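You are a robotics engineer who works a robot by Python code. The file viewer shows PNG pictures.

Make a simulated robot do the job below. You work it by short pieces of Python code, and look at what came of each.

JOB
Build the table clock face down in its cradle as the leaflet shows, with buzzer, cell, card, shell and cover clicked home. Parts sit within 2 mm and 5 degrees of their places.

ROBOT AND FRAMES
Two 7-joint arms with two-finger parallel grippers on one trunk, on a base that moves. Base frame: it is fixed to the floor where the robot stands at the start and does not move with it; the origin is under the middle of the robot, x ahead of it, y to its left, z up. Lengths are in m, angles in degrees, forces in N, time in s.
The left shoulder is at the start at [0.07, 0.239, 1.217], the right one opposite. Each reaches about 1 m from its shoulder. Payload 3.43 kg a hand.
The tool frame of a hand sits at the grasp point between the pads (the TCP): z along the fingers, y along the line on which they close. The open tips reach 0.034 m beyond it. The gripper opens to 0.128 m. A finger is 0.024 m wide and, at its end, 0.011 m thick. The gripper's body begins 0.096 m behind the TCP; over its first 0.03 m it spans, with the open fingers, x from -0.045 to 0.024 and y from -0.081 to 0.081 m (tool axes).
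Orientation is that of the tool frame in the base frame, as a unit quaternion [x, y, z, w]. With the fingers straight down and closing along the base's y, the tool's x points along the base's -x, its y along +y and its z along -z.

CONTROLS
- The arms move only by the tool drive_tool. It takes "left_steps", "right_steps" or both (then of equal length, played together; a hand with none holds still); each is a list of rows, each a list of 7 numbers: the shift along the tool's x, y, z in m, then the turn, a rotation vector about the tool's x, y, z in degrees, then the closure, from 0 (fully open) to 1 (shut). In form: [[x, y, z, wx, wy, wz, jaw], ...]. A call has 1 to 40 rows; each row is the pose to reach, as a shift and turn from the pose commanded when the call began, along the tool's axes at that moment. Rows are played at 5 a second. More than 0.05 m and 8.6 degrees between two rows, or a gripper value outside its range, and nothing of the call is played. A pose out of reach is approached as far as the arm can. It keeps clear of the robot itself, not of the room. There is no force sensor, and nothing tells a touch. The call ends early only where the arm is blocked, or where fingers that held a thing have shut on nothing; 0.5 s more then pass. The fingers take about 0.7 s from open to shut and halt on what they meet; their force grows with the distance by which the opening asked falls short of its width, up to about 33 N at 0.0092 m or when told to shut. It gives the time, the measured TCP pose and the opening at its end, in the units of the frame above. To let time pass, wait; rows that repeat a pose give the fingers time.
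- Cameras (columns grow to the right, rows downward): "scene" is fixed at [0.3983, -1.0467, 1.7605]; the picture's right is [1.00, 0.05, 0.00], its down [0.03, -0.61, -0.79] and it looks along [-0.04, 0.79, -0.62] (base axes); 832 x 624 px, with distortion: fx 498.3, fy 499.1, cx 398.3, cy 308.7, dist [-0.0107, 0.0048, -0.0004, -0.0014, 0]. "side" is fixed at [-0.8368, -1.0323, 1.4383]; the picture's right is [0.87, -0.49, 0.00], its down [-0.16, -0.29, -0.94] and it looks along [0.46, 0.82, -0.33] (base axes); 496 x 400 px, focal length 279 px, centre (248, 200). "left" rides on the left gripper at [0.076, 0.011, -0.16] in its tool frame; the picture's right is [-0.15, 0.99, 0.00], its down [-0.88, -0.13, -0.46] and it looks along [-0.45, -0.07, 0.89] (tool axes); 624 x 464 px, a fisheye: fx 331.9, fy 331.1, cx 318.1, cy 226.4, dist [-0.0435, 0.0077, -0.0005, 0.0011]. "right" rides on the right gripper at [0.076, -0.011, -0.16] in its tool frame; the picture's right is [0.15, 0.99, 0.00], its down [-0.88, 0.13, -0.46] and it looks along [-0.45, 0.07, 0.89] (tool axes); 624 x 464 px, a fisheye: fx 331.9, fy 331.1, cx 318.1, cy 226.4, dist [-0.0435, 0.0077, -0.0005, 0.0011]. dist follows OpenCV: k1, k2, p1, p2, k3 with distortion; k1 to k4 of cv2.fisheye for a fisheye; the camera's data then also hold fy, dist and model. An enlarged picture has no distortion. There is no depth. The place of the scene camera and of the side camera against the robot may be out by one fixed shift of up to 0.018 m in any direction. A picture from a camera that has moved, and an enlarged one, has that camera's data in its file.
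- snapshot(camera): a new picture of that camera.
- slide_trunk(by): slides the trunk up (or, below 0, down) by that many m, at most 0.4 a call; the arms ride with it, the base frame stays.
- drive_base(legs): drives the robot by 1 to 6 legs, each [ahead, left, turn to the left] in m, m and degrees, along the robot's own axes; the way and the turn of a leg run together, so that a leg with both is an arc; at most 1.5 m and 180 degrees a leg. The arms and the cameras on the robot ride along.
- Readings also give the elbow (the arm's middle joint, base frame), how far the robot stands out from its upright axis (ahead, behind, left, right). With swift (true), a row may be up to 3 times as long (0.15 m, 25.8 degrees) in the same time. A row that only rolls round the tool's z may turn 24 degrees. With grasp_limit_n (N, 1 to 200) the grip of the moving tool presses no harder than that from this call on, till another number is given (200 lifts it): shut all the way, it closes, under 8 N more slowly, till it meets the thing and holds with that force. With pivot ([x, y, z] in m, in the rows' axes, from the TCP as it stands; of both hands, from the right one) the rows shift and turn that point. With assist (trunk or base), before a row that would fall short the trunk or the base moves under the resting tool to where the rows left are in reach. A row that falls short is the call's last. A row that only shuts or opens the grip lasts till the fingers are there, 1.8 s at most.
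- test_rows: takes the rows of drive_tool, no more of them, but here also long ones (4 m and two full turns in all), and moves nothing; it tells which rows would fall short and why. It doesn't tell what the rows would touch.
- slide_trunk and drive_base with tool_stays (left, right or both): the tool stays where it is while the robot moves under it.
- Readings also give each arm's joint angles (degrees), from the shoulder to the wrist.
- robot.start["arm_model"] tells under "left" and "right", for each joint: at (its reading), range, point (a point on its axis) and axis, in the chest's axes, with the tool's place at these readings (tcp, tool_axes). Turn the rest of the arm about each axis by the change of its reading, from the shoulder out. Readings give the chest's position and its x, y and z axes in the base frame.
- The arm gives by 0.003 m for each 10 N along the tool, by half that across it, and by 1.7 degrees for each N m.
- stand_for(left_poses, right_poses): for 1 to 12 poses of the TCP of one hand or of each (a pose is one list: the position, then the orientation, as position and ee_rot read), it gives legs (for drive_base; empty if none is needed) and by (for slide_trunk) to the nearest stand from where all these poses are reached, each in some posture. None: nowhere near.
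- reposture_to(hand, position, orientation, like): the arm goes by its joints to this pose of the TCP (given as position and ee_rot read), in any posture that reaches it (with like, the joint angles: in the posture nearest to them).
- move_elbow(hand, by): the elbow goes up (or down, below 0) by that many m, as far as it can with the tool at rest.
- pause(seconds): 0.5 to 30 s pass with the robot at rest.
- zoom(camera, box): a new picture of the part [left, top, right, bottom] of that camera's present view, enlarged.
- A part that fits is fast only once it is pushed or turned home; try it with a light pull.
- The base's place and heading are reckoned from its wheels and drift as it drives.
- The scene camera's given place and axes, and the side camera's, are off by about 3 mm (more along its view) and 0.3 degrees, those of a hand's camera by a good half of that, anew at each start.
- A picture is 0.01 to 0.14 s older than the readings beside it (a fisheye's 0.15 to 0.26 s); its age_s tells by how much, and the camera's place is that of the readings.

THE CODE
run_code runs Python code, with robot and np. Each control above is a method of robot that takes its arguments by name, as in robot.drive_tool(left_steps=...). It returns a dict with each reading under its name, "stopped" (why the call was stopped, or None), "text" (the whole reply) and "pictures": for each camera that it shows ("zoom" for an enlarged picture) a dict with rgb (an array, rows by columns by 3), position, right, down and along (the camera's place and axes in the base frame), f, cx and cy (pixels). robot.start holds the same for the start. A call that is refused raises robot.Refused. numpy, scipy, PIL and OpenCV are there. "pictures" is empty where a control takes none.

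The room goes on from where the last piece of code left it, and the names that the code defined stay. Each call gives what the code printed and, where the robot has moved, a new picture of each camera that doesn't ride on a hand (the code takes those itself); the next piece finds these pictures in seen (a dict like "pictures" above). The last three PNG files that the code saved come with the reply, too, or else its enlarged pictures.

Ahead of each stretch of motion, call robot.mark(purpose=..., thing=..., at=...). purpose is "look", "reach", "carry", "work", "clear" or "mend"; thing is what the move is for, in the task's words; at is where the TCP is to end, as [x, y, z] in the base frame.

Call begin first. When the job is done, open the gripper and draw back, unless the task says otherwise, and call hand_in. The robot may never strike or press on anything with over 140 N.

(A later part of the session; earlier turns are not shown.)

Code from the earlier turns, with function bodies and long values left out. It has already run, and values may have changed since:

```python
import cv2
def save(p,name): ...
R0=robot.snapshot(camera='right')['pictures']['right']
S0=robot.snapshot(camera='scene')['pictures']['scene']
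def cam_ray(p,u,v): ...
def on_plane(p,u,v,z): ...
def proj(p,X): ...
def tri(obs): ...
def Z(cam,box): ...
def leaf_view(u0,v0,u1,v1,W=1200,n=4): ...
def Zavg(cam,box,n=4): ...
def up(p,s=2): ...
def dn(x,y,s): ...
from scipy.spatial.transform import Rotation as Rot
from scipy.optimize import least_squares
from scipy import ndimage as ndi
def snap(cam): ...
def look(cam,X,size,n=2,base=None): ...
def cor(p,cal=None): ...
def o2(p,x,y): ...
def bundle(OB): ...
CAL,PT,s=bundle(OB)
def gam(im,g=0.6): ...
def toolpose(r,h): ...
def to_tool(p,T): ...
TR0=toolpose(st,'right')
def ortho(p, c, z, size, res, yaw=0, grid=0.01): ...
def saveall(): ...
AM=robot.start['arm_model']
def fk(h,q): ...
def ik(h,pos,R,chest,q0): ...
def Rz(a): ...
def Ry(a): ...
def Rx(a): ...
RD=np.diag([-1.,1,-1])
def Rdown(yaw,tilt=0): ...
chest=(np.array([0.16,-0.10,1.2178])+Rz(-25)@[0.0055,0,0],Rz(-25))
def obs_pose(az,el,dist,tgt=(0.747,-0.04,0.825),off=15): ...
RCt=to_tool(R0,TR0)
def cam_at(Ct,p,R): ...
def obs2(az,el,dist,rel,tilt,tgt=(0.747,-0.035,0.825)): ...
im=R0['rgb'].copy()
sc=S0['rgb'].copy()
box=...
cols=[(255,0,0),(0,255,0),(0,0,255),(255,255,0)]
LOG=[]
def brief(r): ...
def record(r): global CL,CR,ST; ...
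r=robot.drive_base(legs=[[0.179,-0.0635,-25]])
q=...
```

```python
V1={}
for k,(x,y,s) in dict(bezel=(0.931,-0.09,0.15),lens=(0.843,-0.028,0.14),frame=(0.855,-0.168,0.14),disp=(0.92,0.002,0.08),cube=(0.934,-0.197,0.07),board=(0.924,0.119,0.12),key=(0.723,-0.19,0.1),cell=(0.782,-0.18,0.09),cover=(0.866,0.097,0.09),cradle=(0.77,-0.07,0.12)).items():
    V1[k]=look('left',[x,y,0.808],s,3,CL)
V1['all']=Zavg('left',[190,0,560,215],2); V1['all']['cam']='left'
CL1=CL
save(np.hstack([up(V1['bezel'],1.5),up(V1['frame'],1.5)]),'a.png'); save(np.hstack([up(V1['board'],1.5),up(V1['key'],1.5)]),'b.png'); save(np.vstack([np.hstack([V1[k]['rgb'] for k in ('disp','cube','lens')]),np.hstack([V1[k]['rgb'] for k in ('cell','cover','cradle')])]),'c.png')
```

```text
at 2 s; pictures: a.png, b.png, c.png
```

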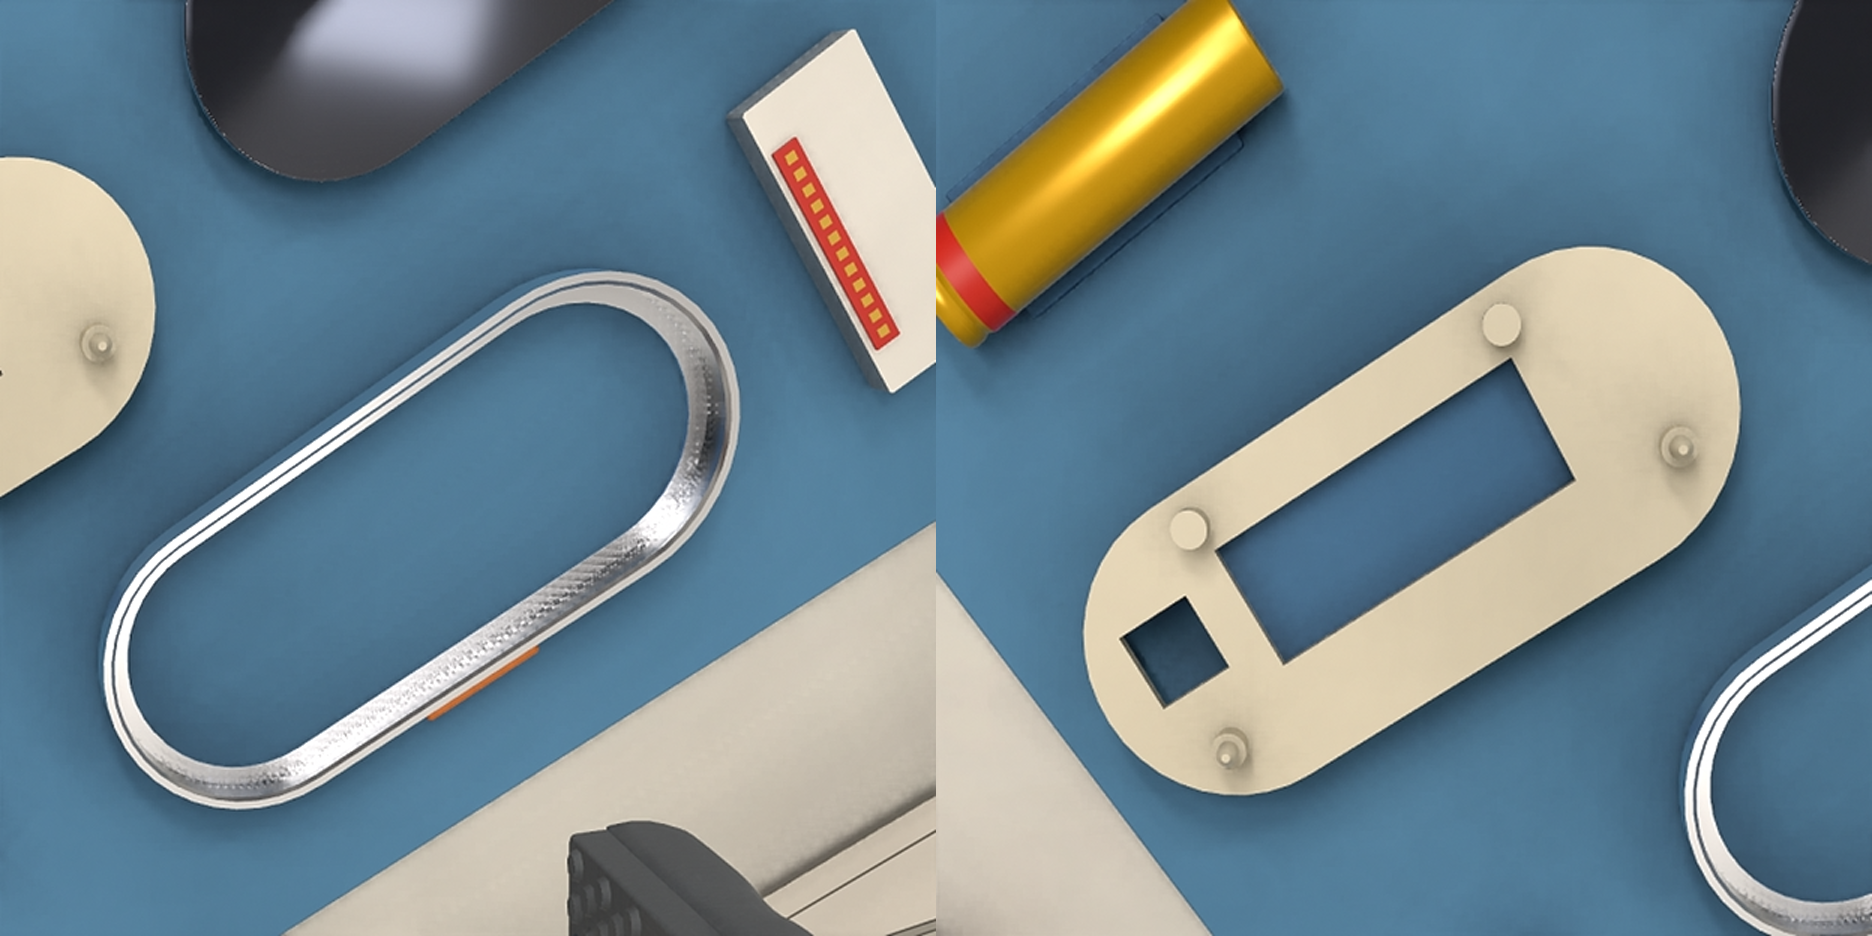

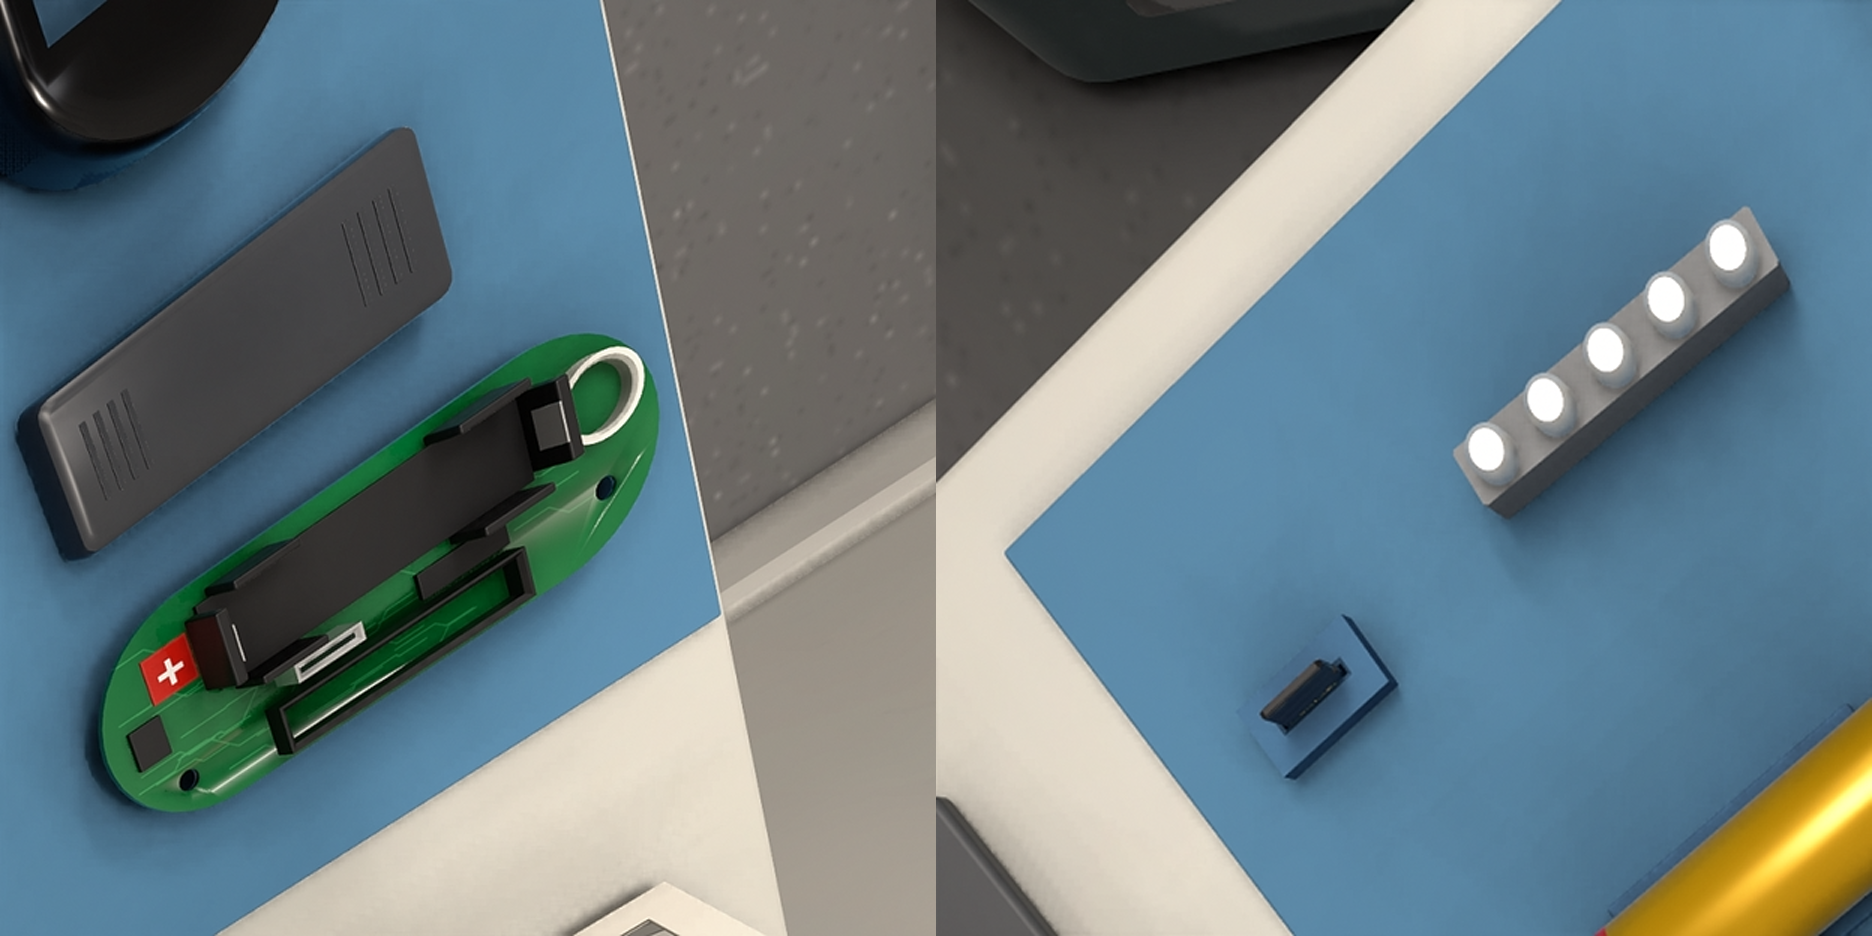

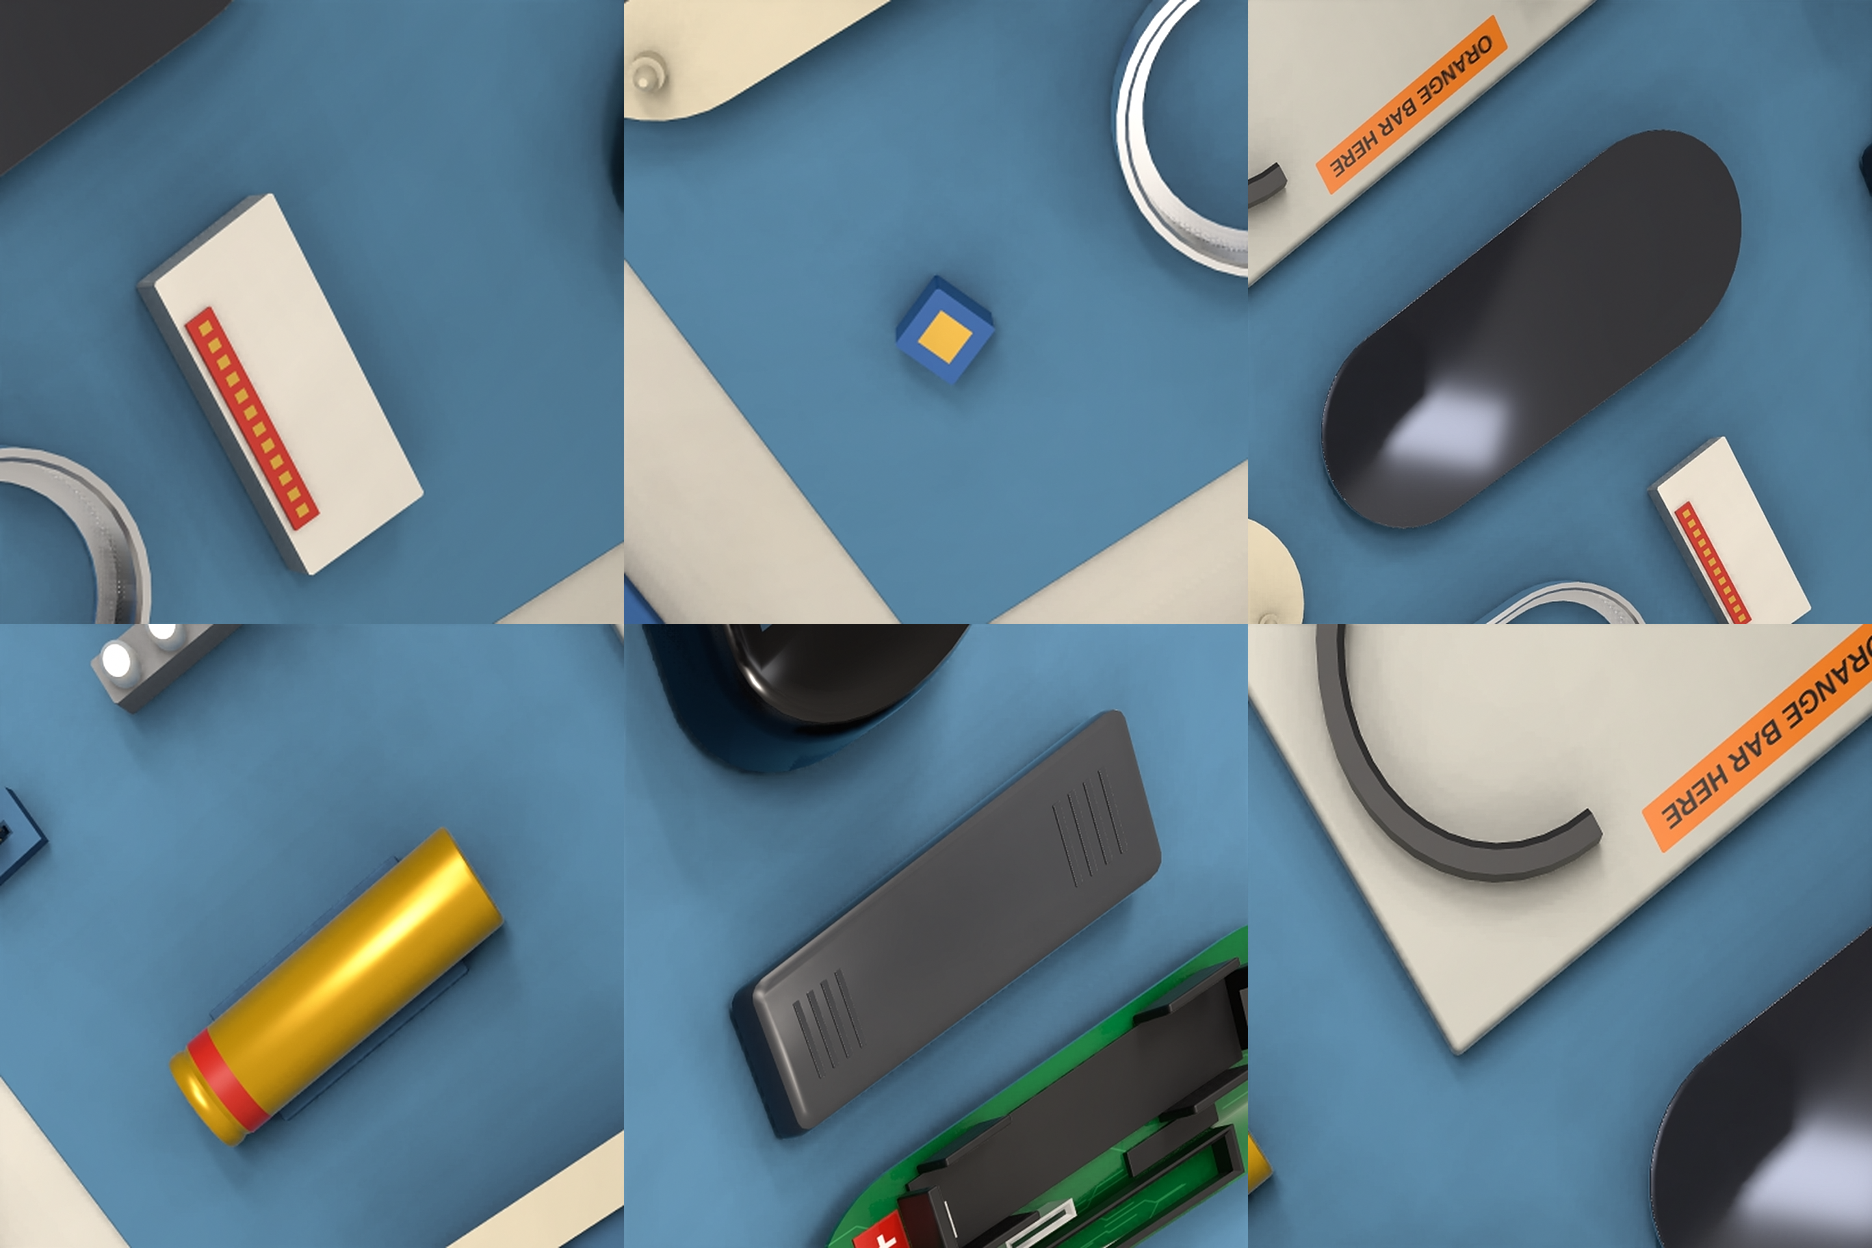

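```python
def o15(p,x,y): return (p,*dn(x,y,1.5))
N1={'wNR':o15(V1['frame'],1214-936,551),'wFR':o15(V1['frame'],1283-936,665),'wFL':o15(V1['frame'],1575-936,481),'wNL':o15(V1['frame'],1512-936,357),
'sNR':o15(V1['frame'],1118-936,638),'sFR':o15(V1['frame'],1163-936,709),'sFL':o15(V1['frame'],1229-936,667),'sNL':o15(V1['frame'],1186-936,596),
'pinR':o15(V1['frame'],1226-936,758),'pinL':o15(V1['frame'],1682-936,449),
'hR':o15(V1['board'],189,780),'hL':o15(V1['board'],605,488),'plus':o15(V1['board'],171,671),'skFR':o15(V1['board'],299,684),'skFL':o15(V1['board'],367,638),'skNL':o15(V1['board'],361,621),
'kfFR':o15(V1['board'],295,750),'kfFL':o15(V1['board'],536,594),'kfNL':o15(V1['board'],525,546),'matFL':o15(V1['board'],721,615),
'k1':o15(V1['key'],1486-936,447),'k5':o15(V1['key'],1727-936,245),'matNR':o15(V1['key'],1004-936,552),
'labRN':(V1['lens'],1315-1248,164),'labRF':(V1['lens'],1331-1248,194),'labLF':(V1['lens'],1507.5-1248,47),'labLN':(V1['lens'],1495-1248,15)}
for k,(p,u,v) in N1.items(): print(k,((on_plane(cor(p),u,v,PT[k][2])-PT[k])*1e3).round(1))
from scipy.spatial.transform import Slerp
CT={}
for h,i in (('left',1),('right',2)):
    qs=[to_tool(l[i],toolpose(l[0],h)) for l in LOG]
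    Rm=Rot.from_matrix([np.stack([q['right'],q['down'],q['along']],1) for q in qs]).mean().as_matrix()
    CT[h]=(np.array([0.076,0.011 if h=='left' else -0.011,-0.16]),Rm)
def camR(c):
    R=np.stack([c['right'],c['down'],c['along']],1); U,_,Vt=np.linalg.svd(R); return U@Vt
def pose_of(c,h='left'):
    R=camR(c)@CT[h][1].T; return c['position']-R@CT[h][0],R
def cur(h='left'): return pose_of(CL if h=='left' else CR,h)
JAW={'left':0.128,'right':0.128}
def path(h,wps,v=0.2,w=40,n=None,blend=0.02,start=None,ease=0.25):
    """wps: list of (pos,R,opening); a rounded, eased path; gives rows"""
    p0,R0=start or cur(h); P=[p0];Rs=[R0];J=[JAW[h]]
    for p,R,j in wps: P.append(np.array(p,float)); Rs.append(Rs[-1] if R is None else R); J.append(J[-1] if j is None else j)
    P=np.array(P); rv=np.array([Rot.from_matrix(R0.T@R).as_rotvec() for R in Rs])
    T=np.r_[0,np.cumsum([max(np.linalg.norm(P[i+1]-P[i])/v,np.degrees(np.linalg.norm(rv[i+1]-rv[i]))/w,1e-3) for i in range(len(P)-1)])]
    N=1000; t=np.linspace(0,T[-1],N); A=np.c_[P,rv,J]; D=np.stack([np.interp(t,T,A[:,k]) for k in range(7)],1)
    if len(wps)>1 and blend:
        m=int(min(N//3,blend/v/T[-1]*N)); 
        if m>1:
            E=np.r_[2*D[0]-D[m:0:-1],D,2*D[-1]-D[-2:-m-2:-1]]; D=ndi.uniform_filter1d(E,2*m+1,axis=0)[m:-m]
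    if n is None: n=max(2,int(np.ceil(T[-1]/(1-ease)/0.2)))
    n=min(n,40)
    u=np.linspace(0,1,N); sp=np.minimum(1,np.minimum(u,1-u)/max(ease,1e-6)+0.05); s=np.r_[0,np.cumsum(sp[1:])]; s/=s[-1]
    si=np.interp(np.arange(1,n+1)/n,u,s); Q=np.stack([np.interp(si,u,D[:,k]) for k in range(7)],1); Q[-1]=A[-1]
    rows=np.c_[(Q[:,:3]-p0)@R0,np.degrees(Q[:,3:6]),np.clip(1-Q[:,6]/0.128,0,1)]
    return [[float(x) for x in r] for r in rows]
def play(left=None,right=None,quiet=False,**kw):
    a={}
    if left: a['left_steps']=left
    if right: a['right_steps']=right
    r=robot.drive_tool(**a,**kw)
    if left: JAW['left']=(1-left[-1][6])*0.128
    if right: JAW['right']=(1-right[-1][6])*0.128
    record(r); LOG[-1][0]['rows']=(left,right)
    if r['stopped']: print(r['text'])
    if not quiet: show()
    return r
def ypr(R): 
    e=Rot.from_matrix(R@RD.T).as_euler('zyx',degrees=True); return e  # yaw, about base y, about base x
def show():
    p,R=cur(); print('t',ST['time'],'tcp',p,'tip',p+R@[0,0,0.034],'ypr',ypr(R).round(2),'read',ST['left_position'],'w',ST['left_gripper_width'],'chestz',ST['chest position'][2])
pO,RO,cO=obs2(20,20,0.35,70,33)
rl=path('left',[((0.931,-0.09,0.872),Rdown(92),0.078)],n=19)
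rr=path('right',[(pO,RO,0.0)],n=19)
print(pO,cur('right')[0])
print(robot.test_rows(left_steps=rl,right_steps=rr)['text'])
```

```text
wNR [ 2.5 -3.7  0. ]
wFR [ 2.6 -3.8  0. ]
wFL [ 2.7 -3.3  0. ]
wNL [ 2.5 -3.   0. ]
sNR [ 2.4 -3.8  0. ]
sFR [ 2.6 -4.   0. ]
sFL [ 2.7 -3.7  0. ]
sNL [ 2.5 -3.4  0. ]
pinR [ 2.9 -3.8  0. ]
pinL [ 2.7 -3.5  0. ]
hR [ 2.8 -2.1  0. ]
hL [ 2.9 -1.7  0. ]
plus [ 2.7 -1.8  0. ]
skFR [ 3.3 -2.5  0. ]
skFL [ 2.7 -1.8  0. ]
skNL [ 2.9 -1.9  0. ]
kfFR [ 2.6 -1.8  0. ]
kfFL [ 2.8 -1.9  0. ]
kfNL [ 3.1 -1.7  0. ]
matFL [ 2.6 -1.8  0. ]
k1 [ 1.6 -2.8  0. ]
k5 [ 1.8 -2.8  0. ]
matNR [ 1.4 -3.8  0. ]
labRN [ 1.9 -2.5  0. ]
labRF [ 2.1 -2.6  0. ]
labLF [ 1.8 -2.2  0. ]
labLN [ 2.2 -1.7  0. ]
[ 0.5716 -0.1708  0.8303] [ 0.5339 -0.5761  1.0545]
every row is in reach
at 2 s; pictures: scene, side
```

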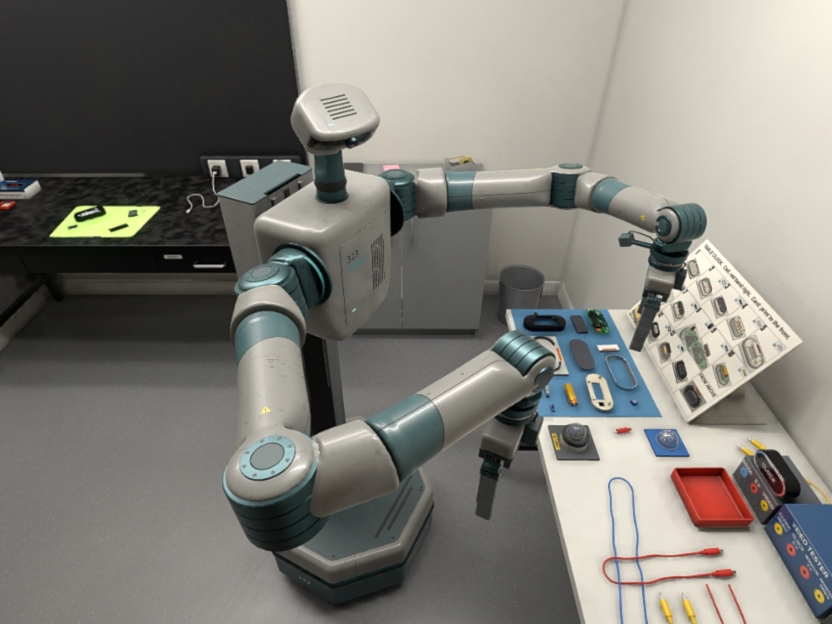

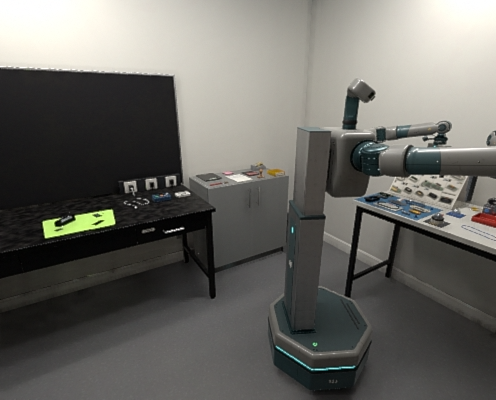

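```python
tgt=(0.9335,-0.093,0.872)
rl=path('left',[(tgt,Rdown(92),0.078)],n=19)
robot.mark(purpose='reach',thing='front ring of the clock',at=list(tgt))
r=play(rl,rr); brief(r); print(cur('right')[0],pO)
for h,c in (('left',CL),('right',CR)):
    q=to_tool(c,toolpose(r,h)); print(h,q['position'],q['right'],q['down'],q['along'])
save(up(np.hstack([CL['rgb'],CR['rgb']]),1.5),'a.png')
```

```text
t 7.3 tcp [ 0.9329 -0.0924  0.8724] tip [ 0.9328 -0.0924  0.8384] ypr [92.06  0.13  0.  ] read [0.9326, -0.0924, 0.8726] w 0.0802 chestz 1.2163
t 7.3 stopped None
left [0.9326, -0.0924, 0.8726] [0.719, -0.695, -0.002, 0.002] 0.0802 [74.9, 41.5, -80.1, 77.9, -101.0, 87.5, -27.7]
right [0.5694, -0.1708, 0.8304] [0.403, 0.87, 0.2, 0.201] 0.0001 [64.1, 10.7, -102.1, 129.3, -152.4, 85.5, -34.3]
[ 0.5715 -0.1707  0.8282] [ 0.5716 -0.1708  0.8303]
left [ 0.0761  0.0111 -0.1597] [-0.1453  0.9893  0.0029] [-0.8805 -0.128  -0.4564] [-0.4513 -0.0688  0.8898]
right [ 0.0751 -0.0107 -0.1571] [ 0.1454  0.9894 -0.0003] [-0.881   0.1294 -0.4551] [-0.4503  0.0665  0.8905]
at 7 s; pictures: scene, side, a.png
```

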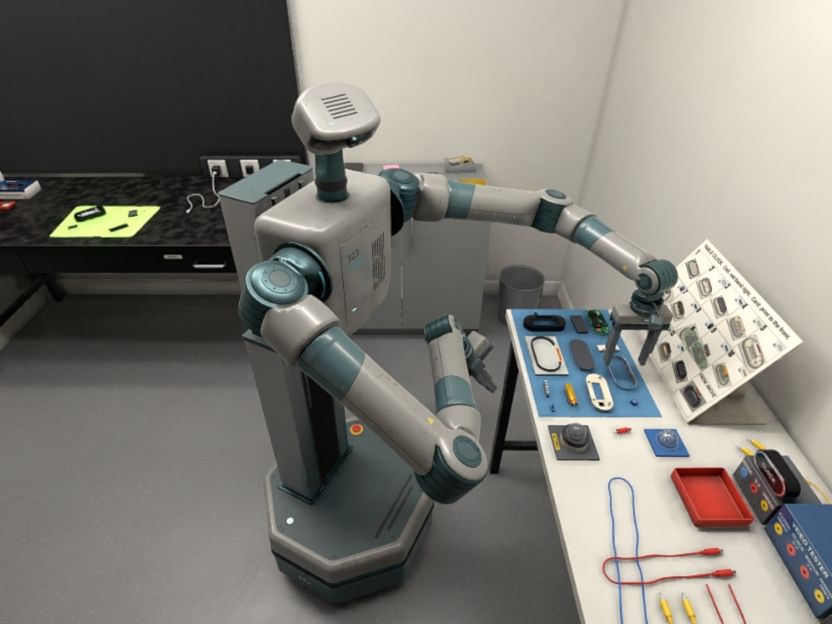

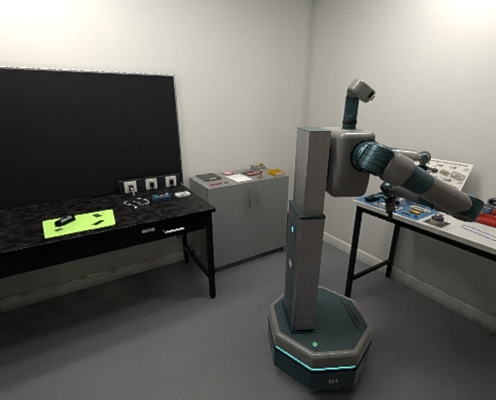

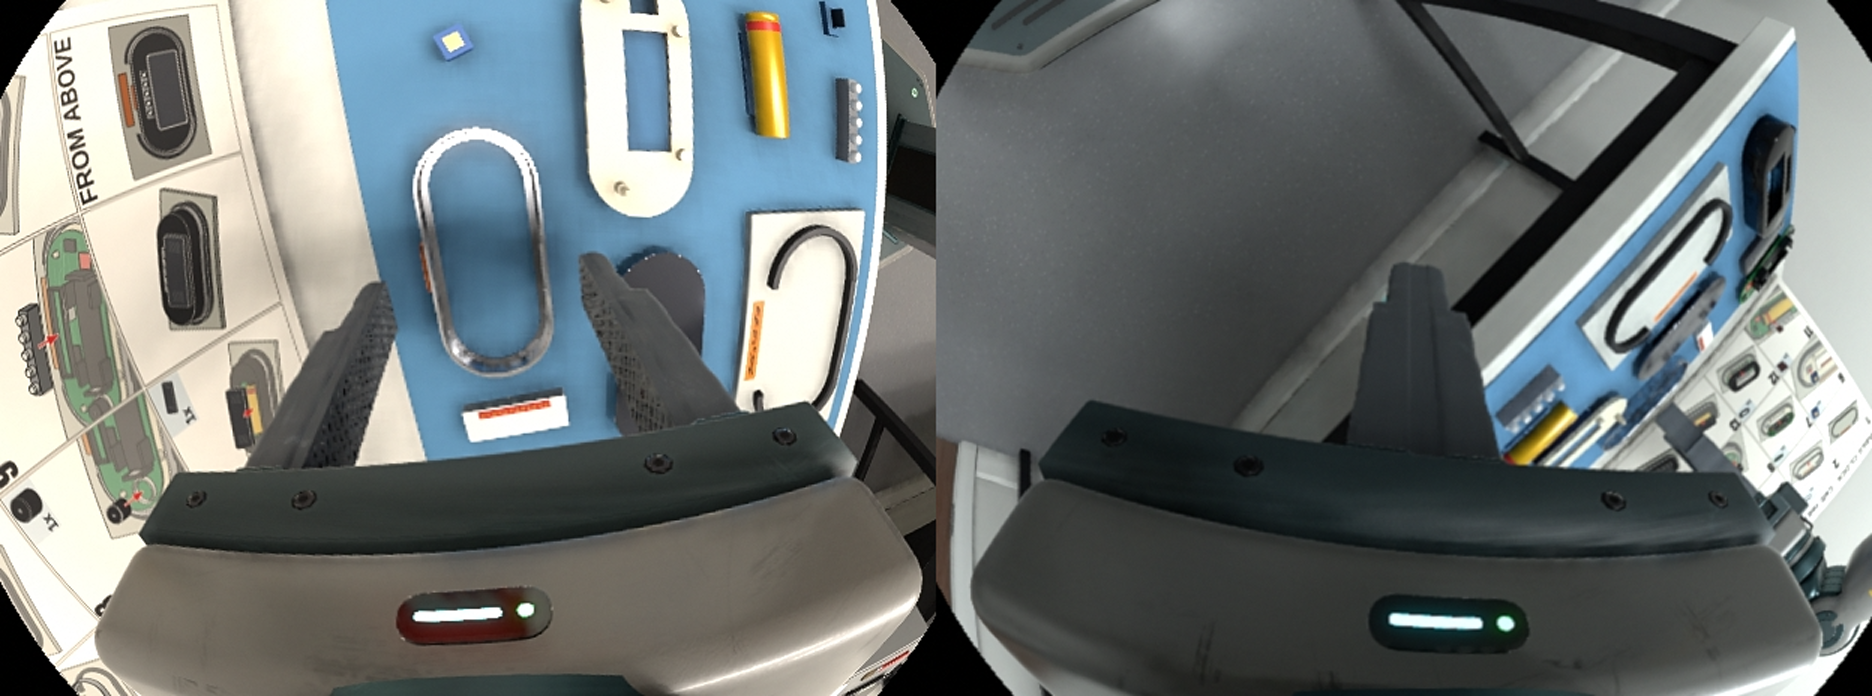

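```python
def view(p,X,size,W=900,asp=0.66,upv=None):
    q=cor(p); X=np.array(X,float); a=X-q['position']; d=np.linalg.norm(a); a/=d
    if upv is None: upv=[1,0,0] if a[2]<-0.8 else [0,0,1]
    r=np.cross(a,upv); r/=np.linalg.norm(r); dnv=np.cross(a,r); H=int(W*asp); f=W*d/size
    o=dict(position=q['position'],right=r,down=dnv,along=a,f=f,cx=W/2,cy=H/2,fixed=True,cam=p['cam'])
    jj,ii=np.meshgrid(np.arange(W),np.arange(H)); P=q['position']+a+((jj-W/2)/f)[...,None]*r+((ii-H/2)/f)[...,None]*dnv
    m=proj(q,P).astype(np.float32); o['rgb']=cv2.remap(q['rgb'],m[...,0],m[...,1],cv2.INTER_CUBIC); return o
V2={};R2={}
for k,(x,y,s) in dict(bezel=(0.933,-0.093,0.14),frame=(0.857,-0.165,0.12),disp=(0.922,0.0,0.07),cube=(0.936,-0.2,0.05),key=(0.725,-0.19,0.1),cell=(0.784,-0.183,0.09),cradle=(0.75,-0.04,0.14)).items():
    V2[k]=look('left',[x,y,0.808],s,3,CL)
V2['f1']=Zavg('left',[225,175,285,235],3);V2['f2']=Zavg('left',[370,155,430,215],3);V2['f1']['cam']=V2['f2']['cam']='left'
for k,(x,y,s) in dict(cradle=(0.749,-0.034,0.15),lens=(0.88,-0.03,0.15),frame=(0.88,-0.14,0.16),board=(0.9,0.11,0.13),shell=(0.764,0.11,0.13),key=(0.74,-0.16,0.1),fing=(0.933,-0.092,0.12)).items():
    R2[k]=look('right',[x,y,0.81 if k!='fing' else 0.83],s,3,CR)
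S2=look('scene',[0.933,-0.092,0.83],0.2,3)
CL2=CL
save(np.vstack([np.hstack([view(R2[k],[x,y,0.81],s)['rgb'] for k,x,y,s in row]) for row in [[('cradle',0.749,-0.034,0.19),('lens',0.88,-0.03,0.19)],[('frame',0.88,-0.14,0.2),('board',0.9,0.11,0.16)],[('shell',0.764,0.11,0.15),('key',0.74,-0.16,0.12)]]]),'a.png')
save(np.vstack([np.hstack([V2[k]['rgb'] for k in ('bezel','frame','disp')]),np.hstack([V2[k]['rgb'] for k in ('cube','key','cradle')])]),'b.png')
save(up(S2,1.5),'c.png')
```

```text
at 7 s; pictures: a.png, b.png, c.png
```

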